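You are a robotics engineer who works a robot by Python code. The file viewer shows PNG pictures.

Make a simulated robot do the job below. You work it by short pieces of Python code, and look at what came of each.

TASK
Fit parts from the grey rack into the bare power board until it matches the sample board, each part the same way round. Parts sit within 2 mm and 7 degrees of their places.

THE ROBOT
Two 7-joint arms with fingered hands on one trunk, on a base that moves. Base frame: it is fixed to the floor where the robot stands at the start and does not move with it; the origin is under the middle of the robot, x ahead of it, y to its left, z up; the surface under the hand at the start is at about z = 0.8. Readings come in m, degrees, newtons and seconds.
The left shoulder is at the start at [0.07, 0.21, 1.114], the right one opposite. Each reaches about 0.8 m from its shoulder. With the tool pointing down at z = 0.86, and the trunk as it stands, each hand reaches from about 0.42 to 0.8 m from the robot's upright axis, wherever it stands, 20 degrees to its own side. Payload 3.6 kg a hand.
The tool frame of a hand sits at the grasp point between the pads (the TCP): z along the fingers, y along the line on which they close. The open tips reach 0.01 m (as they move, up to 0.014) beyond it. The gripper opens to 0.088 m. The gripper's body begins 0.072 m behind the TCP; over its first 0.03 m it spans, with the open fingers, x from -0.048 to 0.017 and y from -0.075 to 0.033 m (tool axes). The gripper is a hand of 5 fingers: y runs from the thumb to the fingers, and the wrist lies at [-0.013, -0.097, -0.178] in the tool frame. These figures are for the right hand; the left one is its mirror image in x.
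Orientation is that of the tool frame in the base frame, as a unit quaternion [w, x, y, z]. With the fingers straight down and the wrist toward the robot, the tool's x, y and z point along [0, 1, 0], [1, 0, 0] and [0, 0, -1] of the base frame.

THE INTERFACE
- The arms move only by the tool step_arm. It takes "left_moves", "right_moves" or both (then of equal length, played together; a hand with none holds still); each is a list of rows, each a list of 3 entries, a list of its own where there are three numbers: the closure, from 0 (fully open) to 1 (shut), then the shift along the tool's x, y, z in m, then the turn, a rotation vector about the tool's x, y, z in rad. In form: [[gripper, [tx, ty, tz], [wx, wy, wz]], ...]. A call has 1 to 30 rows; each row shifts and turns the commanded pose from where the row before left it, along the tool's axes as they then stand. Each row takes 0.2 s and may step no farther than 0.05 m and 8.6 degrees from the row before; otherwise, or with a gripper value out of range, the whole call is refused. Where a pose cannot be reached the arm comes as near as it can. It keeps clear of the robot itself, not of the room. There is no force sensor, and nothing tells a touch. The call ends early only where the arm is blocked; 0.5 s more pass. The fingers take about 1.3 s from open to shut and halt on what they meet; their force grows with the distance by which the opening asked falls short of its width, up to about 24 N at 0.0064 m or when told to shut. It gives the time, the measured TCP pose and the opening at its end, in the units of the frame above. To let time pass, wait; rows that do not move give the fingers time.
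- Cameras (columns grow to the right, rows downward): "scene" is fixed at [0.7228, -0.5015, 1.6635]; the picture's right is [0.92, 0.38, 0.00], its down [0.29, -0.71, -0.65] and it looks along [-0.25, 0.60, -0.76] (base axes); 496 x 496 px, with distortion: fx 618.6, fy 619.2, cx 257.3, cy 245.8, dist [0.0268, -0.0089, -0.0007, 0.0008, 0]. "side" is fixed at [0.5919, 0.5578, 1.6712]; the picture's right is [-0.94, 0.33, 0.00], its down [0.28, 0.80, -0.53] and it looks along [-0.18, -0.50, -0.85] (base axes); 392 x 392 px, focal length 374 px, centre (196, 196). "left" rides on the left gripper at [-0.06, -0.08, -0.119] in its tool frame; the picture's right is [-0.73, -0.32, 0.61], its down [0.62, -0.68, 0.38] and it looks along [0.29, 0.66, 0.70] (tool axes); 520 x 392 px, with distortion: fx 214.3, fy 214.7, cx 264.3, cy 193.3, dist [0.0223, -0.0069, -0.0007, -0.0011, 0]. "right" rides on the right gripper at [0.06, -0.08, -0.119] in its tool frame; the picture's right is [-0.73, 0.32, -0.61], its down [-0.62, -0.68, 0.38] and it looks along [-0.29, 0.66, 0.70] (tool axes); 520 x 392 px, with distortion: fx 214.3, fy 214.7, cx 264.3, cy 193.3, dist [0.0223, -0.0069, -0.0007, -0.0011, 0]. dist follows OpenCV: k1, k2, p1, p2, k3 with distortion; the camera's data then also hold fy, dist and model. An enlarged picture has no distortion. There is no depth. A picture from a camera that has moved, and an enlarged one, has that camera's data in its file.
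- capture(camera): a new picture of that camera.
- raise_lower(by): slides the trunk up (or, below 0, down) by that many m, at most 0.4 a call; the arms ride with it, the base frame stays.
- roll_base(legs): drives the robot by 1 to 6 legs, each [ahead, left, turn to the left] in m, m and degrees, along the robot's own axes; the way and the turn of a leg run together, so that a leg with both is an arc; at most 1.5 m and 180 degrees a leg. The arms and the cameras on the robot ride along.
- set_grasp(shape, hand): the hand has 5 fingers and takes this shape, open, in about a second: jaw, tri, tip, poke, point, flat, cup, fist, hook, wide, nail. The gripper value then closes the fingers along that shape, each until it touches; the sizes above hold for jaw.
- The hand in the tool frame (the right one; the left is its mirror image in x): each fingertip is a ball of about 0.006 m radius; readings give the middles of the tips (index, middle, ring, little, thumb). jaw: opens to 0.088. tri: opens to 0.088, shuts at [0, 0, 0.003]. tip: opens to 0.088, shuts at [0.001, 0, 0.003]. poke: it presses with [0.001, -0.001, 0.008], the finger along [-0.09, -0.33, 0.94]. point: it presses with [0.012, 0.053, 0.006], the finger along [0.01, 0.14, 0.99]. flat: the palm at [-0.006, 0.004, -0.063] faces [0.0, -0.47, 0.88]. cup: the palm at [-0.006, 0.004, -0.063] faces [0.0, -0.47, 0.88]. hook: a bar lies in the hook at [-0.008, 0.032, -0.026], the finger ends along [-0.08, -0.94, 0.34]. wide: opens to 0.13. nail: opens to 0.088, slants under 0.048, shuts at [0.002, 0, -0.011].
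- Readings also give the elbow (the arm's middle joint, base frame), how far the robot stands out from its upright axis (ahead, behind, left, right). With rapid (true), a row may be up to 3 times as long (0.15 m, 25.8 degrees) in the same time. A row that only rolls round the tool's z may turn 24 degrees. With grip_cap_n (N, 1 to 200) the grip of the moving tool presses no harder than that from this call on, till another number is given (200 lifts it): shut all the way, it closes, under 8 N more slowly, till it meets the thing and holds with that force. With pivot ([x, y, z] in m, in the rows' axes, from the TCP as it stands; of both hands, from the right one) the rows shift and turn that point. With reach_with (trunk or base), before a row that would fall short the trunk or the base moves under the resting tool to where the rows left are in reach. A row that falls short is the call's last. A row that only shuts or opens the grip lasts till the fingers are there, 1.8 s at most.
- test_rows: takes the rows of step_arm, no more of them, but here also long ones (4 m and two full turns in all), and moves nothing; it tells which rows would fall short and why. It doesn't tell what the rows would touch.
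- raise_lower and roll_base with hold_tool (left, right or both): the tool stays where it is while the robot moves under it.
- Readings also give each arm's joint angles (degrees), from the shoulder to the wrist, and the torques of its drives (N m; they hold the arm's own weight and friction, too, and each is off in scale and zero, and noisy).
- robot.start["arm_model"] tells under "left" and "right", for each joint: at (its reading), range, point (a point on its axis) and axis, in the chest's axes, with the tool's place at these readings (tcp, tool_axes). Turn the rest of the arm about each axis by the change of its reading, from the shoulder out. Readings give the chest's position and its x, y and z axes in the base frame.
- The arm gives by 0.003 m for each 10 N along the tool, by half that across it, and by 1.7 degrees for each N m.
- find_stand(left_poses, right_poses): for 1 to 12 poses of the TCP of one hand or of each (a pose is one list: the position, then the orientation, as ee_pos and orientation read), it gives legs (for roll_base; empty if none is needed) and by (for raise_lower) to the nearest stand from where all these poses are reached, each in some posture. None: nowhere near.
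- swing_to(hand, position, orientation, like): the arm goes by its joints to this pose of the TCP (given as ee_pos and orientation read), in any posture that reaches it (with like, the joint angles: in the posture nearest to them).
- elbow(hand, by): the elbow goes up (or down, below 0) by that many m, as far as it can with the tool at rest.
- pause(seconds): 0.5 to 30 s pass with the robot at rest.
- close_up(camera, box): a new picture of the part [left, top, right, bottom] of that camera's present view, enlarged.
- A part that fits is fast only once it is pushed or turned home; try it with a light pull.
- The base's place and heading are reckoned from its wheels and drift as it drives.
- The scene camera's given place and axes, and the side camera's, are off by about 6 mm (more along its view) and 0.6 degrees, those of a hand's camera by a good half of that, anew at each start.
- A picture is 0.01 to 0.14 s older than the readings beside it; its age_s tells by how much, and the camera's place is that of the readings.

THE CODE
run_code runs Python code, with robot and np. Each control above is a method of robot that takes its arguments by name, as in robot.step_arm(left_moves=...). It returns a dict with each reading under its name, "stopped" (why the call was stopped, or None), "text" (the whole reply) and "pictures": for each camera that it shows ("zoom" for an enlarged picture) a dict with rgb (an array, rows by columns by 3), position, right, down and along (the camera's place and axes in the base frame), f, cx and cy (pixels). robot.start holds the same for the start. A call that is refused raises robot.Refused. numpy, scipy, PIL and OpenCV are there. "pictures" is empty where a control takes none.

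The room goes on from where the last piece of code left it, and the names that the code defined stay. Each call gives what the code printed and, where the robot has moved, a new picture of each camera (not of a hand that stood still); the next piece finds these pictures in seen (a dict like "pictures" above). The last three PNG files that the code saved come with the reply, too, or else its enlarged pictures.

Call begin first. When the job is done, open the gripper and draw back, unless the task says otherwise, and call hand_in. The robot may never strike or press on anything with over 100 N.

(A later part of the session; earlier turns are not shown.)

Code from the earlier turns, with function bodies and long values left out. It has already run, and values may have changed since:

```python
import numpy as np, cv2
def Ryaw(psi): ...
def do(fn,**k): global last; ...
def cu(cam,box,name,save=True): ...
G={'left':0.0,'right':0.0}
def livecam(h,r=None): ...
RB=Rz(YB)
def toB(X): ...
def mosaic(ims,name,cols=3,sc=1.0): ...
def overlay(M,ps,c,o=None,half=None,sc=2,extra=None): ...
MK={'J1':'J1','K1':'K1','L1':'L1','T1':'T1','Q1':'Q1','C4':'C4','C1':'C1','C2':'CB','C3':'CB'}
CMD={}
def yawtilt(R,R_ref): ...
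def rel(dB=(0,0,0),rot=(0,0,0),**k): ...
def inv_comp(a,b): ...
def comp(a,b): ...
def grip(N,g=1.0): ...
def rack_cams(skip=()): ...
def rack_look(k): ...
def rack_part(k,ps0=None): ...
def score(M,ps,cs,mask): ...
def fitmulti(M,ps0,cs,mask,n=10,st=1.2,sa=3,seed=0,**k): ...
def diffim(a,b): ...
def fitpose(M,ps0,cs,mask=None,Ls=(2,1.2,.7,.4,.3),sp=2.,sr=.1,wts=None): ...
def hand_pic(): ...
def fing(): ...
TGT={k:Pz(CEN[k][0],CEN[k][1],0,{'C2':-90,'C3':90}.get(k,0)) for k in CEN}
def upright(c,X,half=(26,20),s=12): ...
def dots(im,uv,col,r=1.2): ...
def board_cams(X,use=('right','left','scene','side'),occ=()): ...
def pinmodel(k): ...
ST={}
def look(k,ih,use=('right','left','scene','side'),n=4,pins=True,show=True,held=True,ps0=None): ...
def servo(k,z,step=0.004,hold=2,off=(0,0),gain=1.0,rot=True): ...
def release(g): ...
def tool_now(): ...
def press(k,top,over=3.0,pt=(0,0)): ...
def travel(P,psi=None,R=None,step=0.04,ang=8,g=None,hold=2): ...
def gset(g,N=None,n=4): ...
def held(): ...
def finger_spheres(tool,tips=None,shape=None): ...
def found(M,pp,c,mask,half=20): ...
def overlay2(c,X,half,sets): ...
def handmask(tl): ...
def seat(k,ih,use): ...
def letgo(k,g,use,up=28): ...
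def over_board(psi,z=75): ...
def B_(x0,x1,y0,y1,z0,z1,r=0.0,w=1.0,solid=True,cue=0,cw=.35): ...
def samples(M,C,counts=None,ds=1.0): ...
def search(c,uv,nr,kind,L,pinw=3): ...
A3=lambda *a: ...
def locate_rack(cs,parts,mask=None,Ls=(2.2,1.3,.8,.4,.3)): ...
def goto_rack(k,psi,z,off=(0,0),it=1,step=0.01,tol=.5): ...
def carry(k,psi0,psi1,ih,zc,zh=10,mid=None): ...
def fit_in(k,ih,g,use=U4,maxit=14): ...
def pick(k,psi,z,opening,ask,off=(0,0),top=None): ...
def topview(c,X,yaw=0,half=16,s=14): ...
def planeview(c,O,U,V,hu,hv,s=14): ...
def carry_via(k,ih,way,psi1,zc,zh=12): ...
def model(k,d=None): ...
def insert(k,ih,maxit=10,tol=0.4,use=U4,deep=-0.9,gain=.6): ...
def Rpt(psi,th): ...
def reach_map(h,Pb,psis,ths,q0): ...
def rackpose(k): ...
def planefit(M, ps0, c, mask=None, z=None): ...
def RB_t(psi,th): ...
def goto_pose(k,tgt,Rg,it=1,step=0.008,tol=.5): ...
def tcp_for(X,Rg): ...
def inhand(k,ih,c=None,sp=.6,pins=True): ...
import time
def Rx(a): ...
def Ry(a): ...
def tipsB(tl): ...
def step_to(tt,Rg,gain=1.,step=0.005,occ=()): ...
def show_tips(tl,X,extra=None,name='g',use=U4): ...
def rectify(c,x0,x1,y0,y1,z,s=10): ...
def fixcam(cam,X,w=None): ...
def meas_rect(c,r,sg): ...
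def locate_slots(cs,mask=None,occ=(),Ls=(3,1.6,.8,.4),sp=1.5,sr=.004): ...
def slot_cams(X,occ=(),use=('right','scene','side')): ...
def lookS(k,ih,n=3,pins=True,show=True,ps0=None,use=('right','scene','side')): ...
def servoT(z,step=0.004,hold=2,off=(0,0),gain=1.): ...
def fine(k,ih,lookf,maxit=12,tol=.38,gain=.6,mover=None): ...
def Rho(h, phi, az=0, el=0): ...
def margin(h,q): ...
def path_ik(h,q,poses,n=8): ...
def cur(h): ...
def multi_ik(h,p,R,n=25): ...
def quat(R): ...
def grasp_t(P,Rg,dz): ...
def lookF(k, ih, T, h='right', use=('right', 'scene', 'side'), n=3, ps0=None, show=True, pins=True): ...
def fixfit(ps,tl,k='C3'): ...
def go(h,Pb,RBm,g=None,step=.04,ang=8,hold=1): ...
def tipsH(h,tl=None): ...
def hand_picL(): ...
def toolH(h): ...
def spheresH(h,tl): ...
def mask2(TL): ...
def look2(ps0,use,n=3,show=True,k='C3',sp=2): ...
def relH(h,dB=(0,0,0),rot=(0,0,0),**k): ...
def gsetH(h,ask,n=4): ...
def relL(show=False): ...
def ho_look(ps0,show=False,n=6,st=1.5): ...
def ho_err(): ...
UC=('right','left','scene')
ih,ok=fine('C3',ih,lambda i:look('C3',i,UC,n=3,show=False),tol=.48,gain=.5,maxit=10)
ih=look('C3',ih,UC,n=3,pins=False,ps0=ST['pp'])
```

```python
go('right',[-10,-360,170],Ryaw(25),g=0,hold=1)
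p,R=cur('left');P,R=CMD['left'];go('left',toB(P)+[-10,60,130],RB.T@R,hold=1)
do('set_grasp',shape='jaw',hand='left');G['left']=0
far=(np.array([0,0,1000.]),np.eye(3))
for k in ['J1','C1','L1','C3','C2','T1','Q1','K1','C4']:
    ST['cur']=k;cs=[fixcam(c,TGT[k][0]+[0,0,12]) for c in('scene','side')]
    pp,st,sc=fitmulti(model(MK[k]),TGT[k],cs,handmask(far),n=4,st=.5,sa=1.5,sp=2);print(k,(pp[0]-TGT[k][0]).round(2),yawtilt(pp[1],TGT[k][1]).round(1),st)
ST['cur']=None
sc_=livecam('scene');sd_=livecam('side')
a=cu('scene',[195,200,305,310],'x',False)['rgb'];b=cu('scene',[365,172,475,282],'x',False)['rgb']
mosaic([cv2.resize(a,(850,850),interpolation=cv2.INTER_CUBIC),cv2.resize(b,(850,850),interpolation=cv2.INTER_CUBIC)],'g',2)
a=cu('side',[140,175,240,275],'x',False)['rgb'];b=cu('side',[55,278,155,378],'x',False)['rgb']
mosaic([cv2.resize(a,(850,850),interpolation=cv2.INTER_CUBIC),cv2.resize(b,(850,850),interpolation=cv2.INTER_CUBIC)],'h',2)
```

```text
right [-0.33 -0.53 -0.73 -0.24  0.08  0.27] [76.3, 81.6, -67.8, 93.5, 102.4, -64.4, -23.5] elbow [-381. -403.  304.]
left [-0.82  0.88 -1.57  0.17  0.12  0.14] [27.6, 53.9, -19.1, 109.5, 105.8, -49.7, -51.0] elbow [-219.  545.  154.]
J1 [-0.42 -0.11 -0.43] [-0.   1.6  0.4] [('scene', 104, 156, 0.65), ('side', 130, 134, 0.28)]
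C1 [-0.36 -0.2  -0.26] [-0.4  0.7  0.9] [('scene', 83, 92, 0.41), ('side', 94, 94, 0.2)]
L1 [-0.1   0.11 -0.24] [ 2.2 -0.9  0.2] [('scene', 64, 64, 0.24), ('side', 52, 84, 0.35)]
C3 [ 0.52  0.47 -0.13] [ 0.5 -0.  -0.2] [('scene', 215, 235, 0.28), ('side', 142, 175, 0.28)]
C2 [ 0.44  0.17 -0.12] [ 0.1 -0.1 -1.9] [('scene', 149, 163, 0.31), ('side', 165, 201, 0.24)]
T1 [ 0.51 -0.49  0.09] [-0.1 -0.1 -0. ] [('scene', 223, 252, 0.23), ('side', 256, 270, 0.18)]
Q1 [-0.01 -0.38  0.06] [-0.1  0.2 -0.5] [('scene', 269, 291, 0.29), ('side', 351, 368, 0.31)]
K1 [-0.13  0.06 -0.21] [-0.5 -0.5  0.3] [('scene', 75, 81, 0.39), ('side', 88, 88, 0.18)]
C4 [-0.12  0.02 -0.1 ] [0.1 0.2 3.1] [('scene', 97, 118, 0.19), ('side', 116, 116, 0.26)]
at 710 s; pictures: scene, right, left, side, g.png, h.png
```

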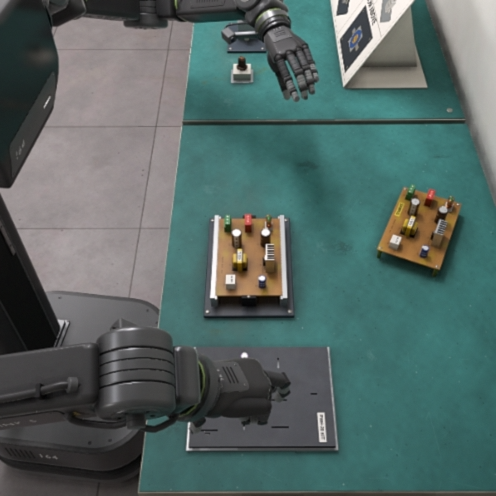

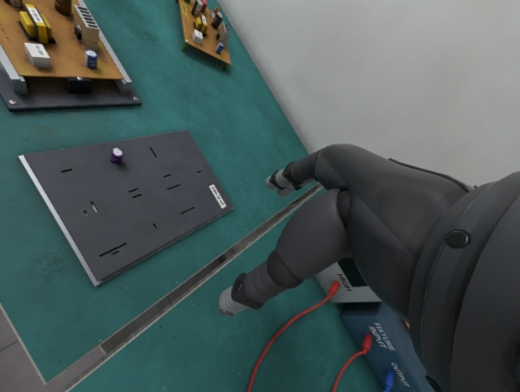

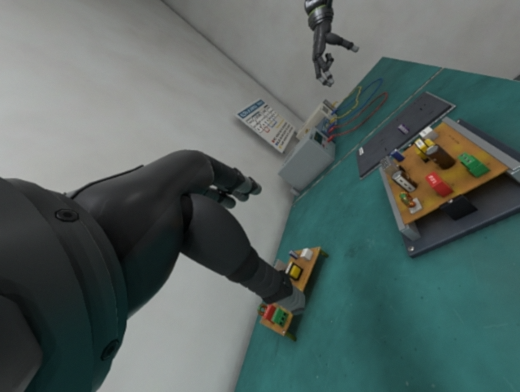

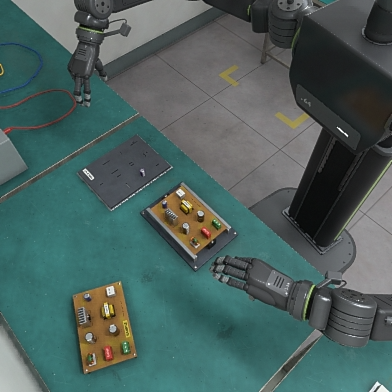

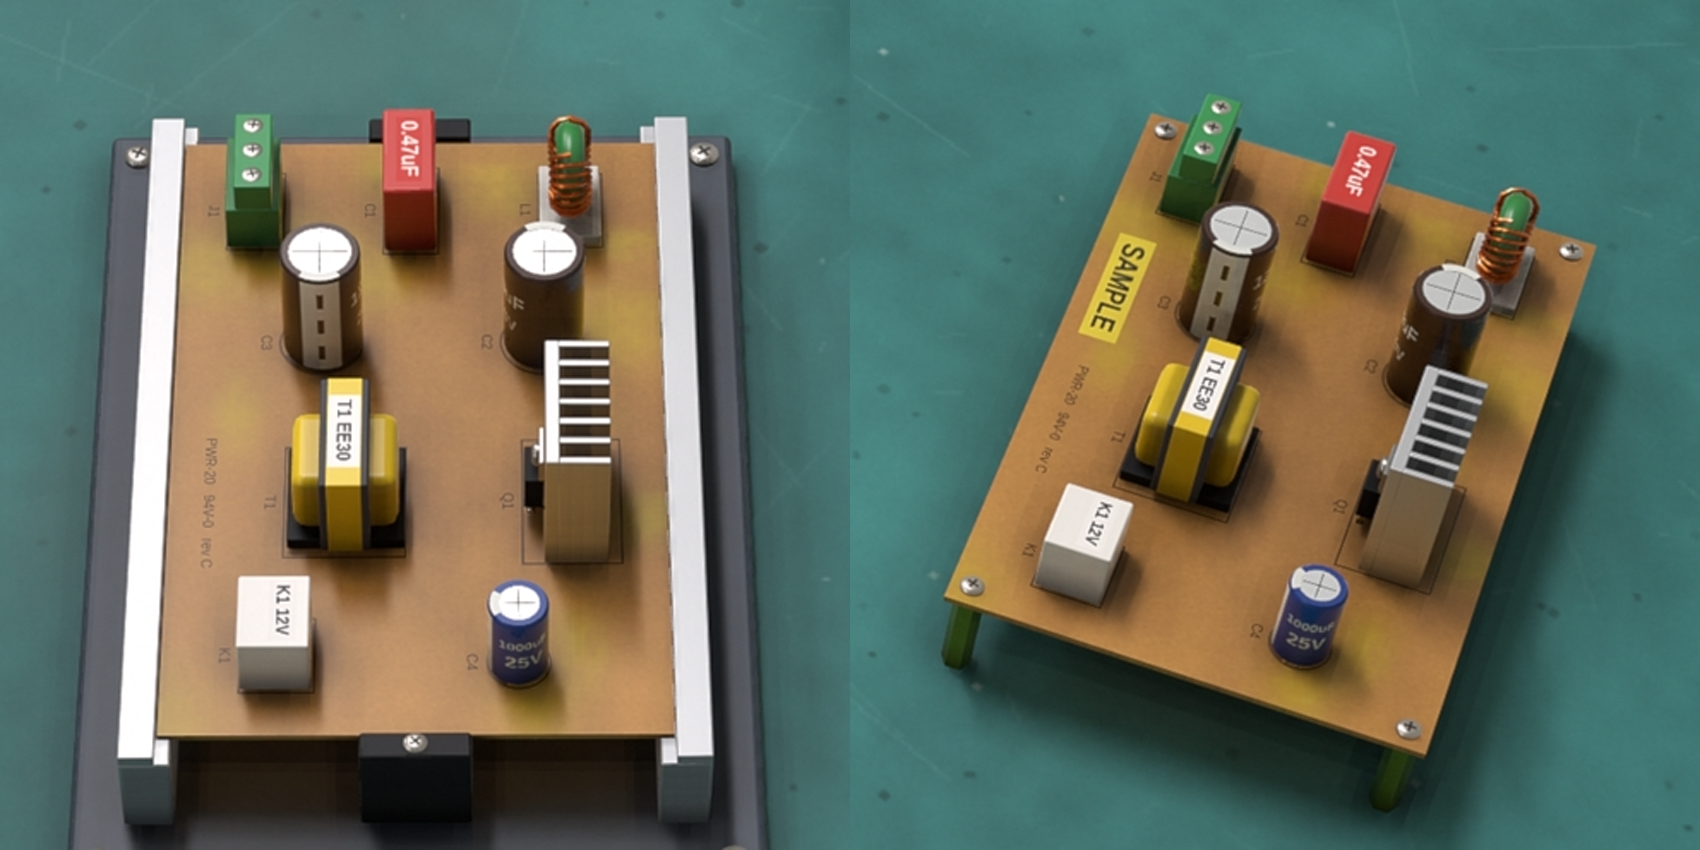

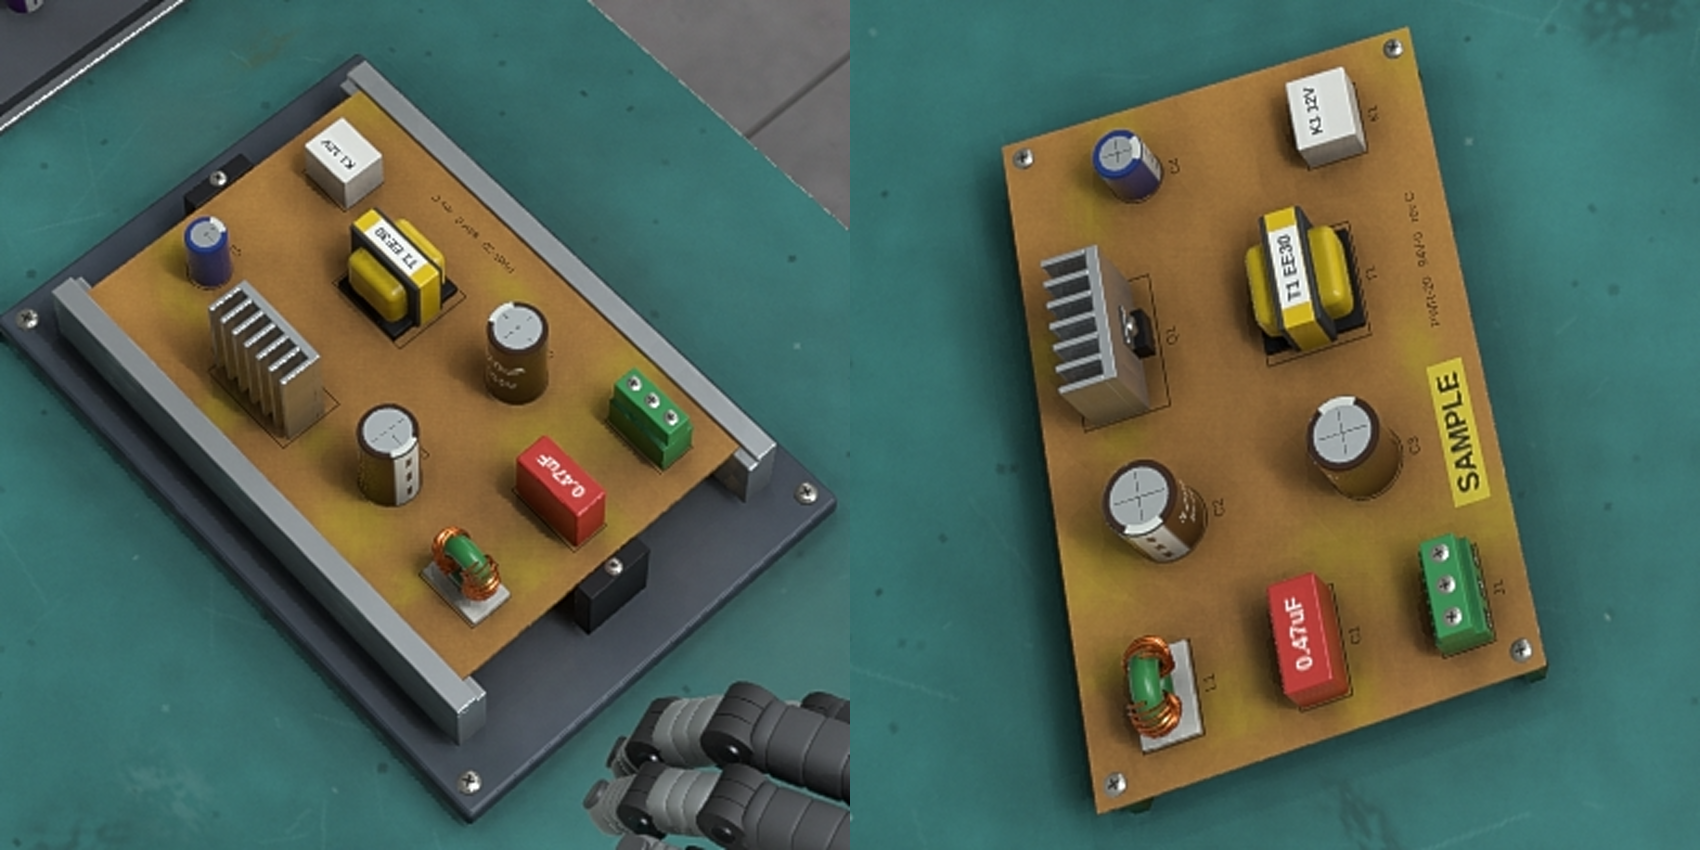

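```python
def allfit(keys,n=4):
    for k in keys:
        ST['cur']=k;cs=[fixcam(c,TGT[k][0]+[0,0,12]) for c in('scene','side')]
        pp,st,sc=fitmulti(model(MK[k]),TGT[k],cs,handmask(far),n=n,st=.4,sa=2,sp=2);print(k,(pp[0]-TGT[k][0]).round(2),yawtilt(pp[1],TGT[k][1]).round(1),sc,end=' | ')
    print();ST['cur']=None;return pp,cs
ims=[]
for i in range(3):
    r=do('pause',seconds=15.);print('t',r['time'])
    pp,cs=allfit(['C2','C3','C4']);ims+=[overlay(model('C4'),pp,c,half=16) for c in cs]
mosaic(ims,'g',2)
```

```text
t 727.2
C2 [ 0.43  0.18 -0.12] [ 0.1 -0.1 -1.9] [324, 324, 324, 324] | C3 [ 0.51  0.49 -0.13] [ 0.5  0.  -0.1] [372, 372, 372, 372] | C4 [-0.12  0.03 -0.1 ] [0.1 0.2 3.2] [218, 218, 218, 191] | 
t 748.7
C2 [ 0.44  0.17 -0.12] [ 0.1 -0.1 -1.9] [324, 323, 323, 323] | C3 [ 0.5   0.49 -0.13] [ 0.6  0.  -0.1] [372, 372, 372, 372] | C4 [-0.12  0.03 -0.1 ] [0.1 0.2 3.1] [217, 217, 217, 191] | 
t 770.3
C2 [ 0.43  0.18 -0.12] [ 0.1 -0.1 -1.9] [324, 324, 324, 324] | C3 [ 0.51  0.49 -0.13] [ 0.6  0.  -0.2] [372, 372, 372, 372] | C4 [-0.12  0.03 -0.1 ] [0.1 0.2 3.1] [217, 217, 217, 191] |
at 776 s; pictures: scene, side, g.png
```

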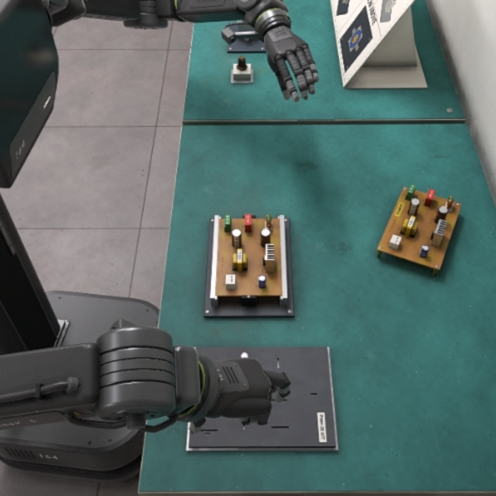

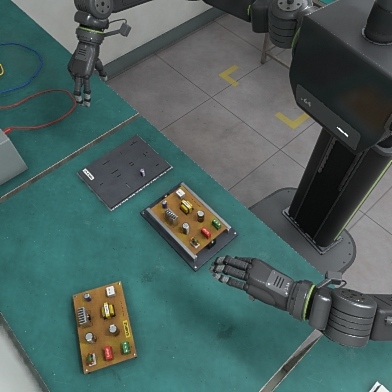

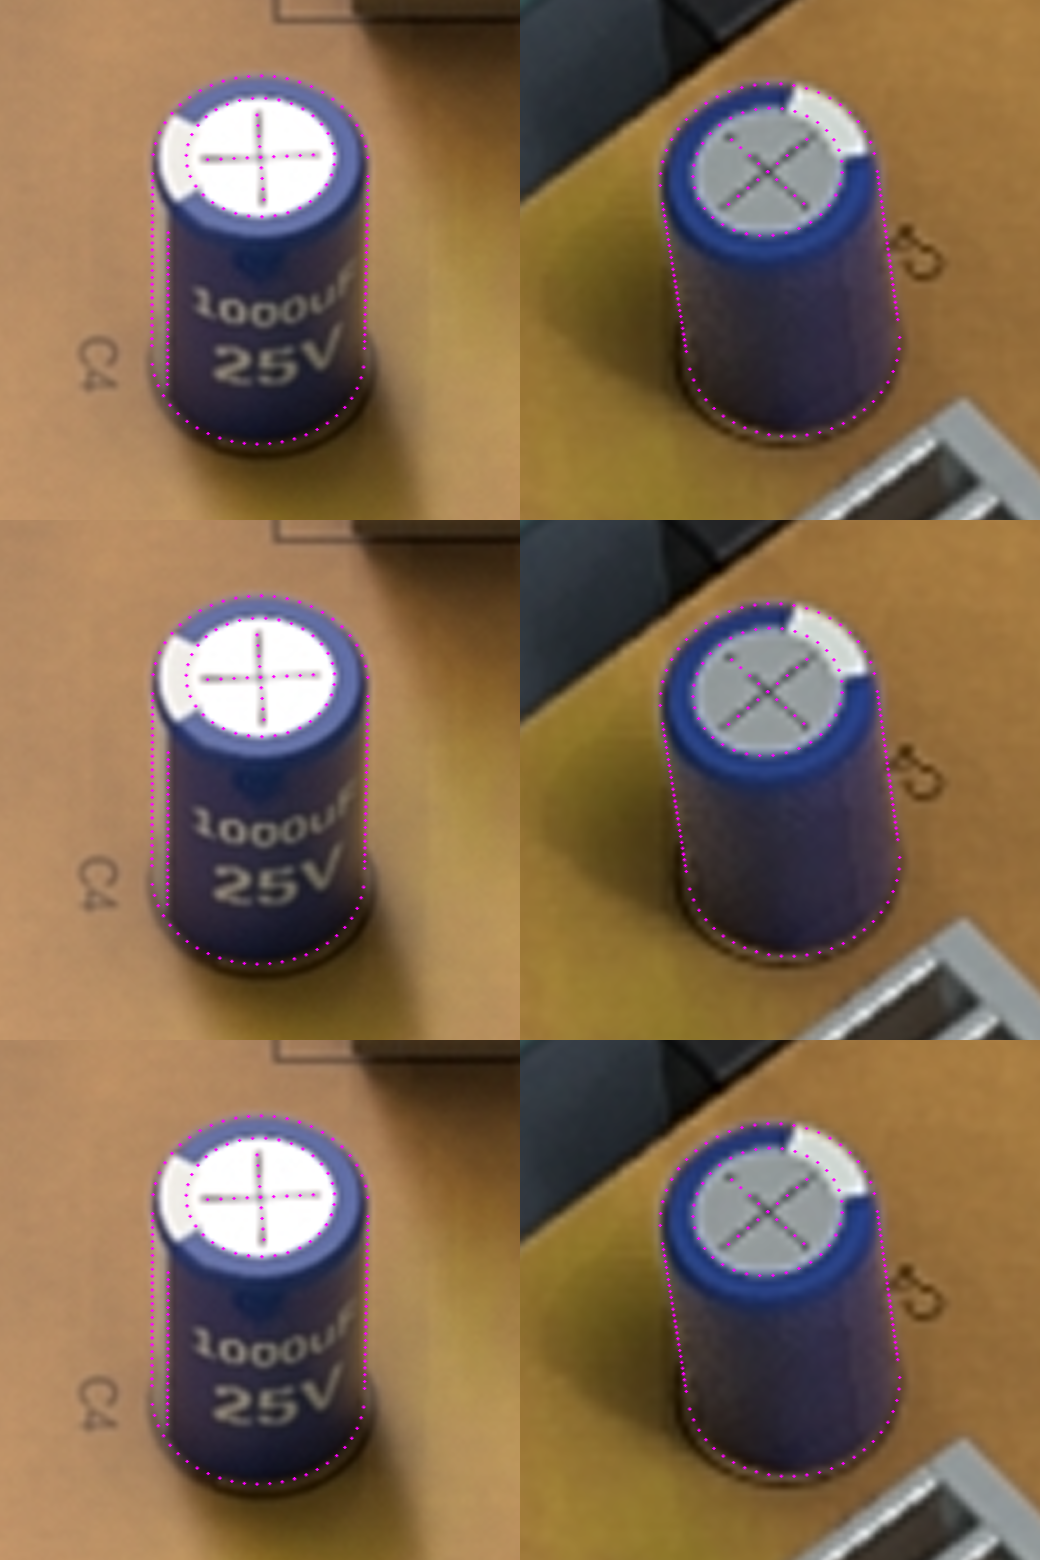

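```python
def tnow():
    r=robot.capture(camera='side');return r.get('time'),r['text'][:80]
for i in range(3):
    r=do('pause',seconds=.5);print(r['time'],r['left_ee_pos'],r['right_ee_pos'],r['left_finger_gap'],r['right_finger_gap'],r['left_fingertips'][0],r['right_fingertips'][0],r['left_joint angles'],r['right_joint angles']);time.sleep(2.5)
def imgs(cam,X,n=4):
    out=[]
    for i in range(n): out.append(cv2.GaussianBlur(fixcam(cam,X)['rgb'].astype(np.float32).mean(2),(0,0),1));time.sleep(.4)
    return np.array(out)
ims=[]
for X in([-15,45,12],[5,-40,12],[-10,-360,170],toB(CMD['left'][0])):
    a=imgs('side',np.array(X,float));a/=a.mean((1,2),keepdims=True);s=a.std(0);print(np.percentile(s,[50,99,99.9]).round(4))
    ims.append(np.dstack([np.clip(a[0]*90+s*3000,0,255),np.clip(a[0]*90,0,255),np.clip(a[0]*90,0,255)]).astype(np.uint8))
mosaic(ims,'g',2)
```

```text
778.7 [0.4405, 0.3573, 0.9956] [0.5862, -0.2207, 1.0023] 0.0868 0.081 [-0.0047, 0.0471, 0.0032] [0.0061, 0.048, 0.0031] [27.7, 53.9, -19.1, 109.5, 105.9, -49.7, -51.0] [76.3, 81.5, -67.8, 93.4, 102.5, -64.4, -23.5]
781.2 [0.4405, 0.3573, 0.9956] [0.5862, -0.2207, 1.0023] 0.0868 0.081 [-0.0047, 0.0471, 0.0032] [0.0061, 0.048, 0.0031] [27.7, 53.9, -19.1, 109.5, 105.9, -49.7, -51.0] [76.3, 81.5, -67.8, 93.4, 102.5, -64.4, -23.5]
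783.7 [0.4405, 0.3573, 0.9956] [0.5862, -0.2207, 1.0023] 0.0868 0.081 [-0.0047, 0.0471, 0.0032] [0.0061, 0.048, 0.0031] [27.7, 53.9, -19.1, 109.5, 105.9, -49.7, -51.0] [76.3, 81.5, -67.8, 93.4, 102.5, -64.4, -23.5]
[0.0019 0.0042 0.005 ]
[0.002  0.0043 0.0052]
[0.0025 0.0059 0.0101]
[0.0021 0.0052 0.0092]
at 800 s; pictures: scene, side, g.png
```

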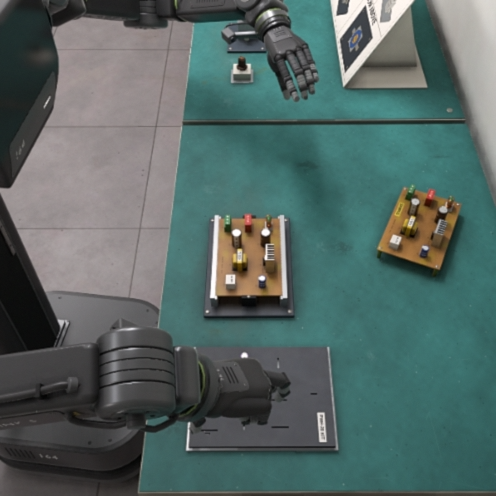

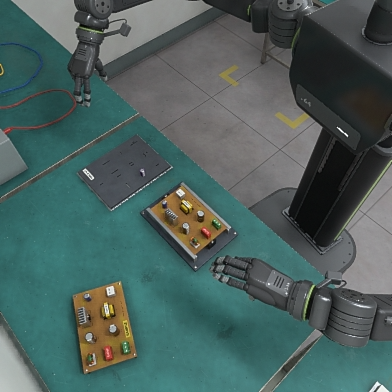

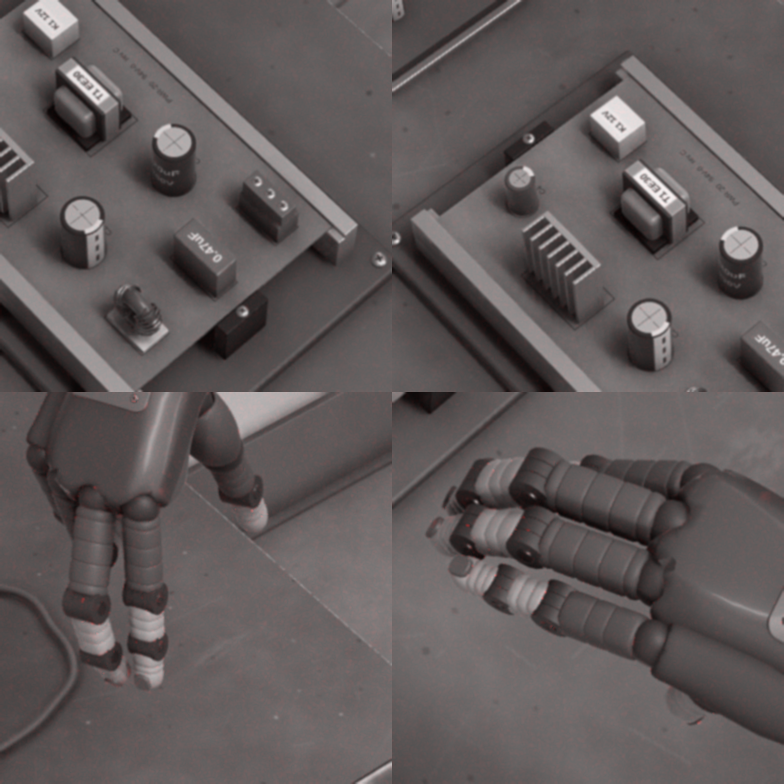

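Request:
hand_in()

```text
Handed in.
```

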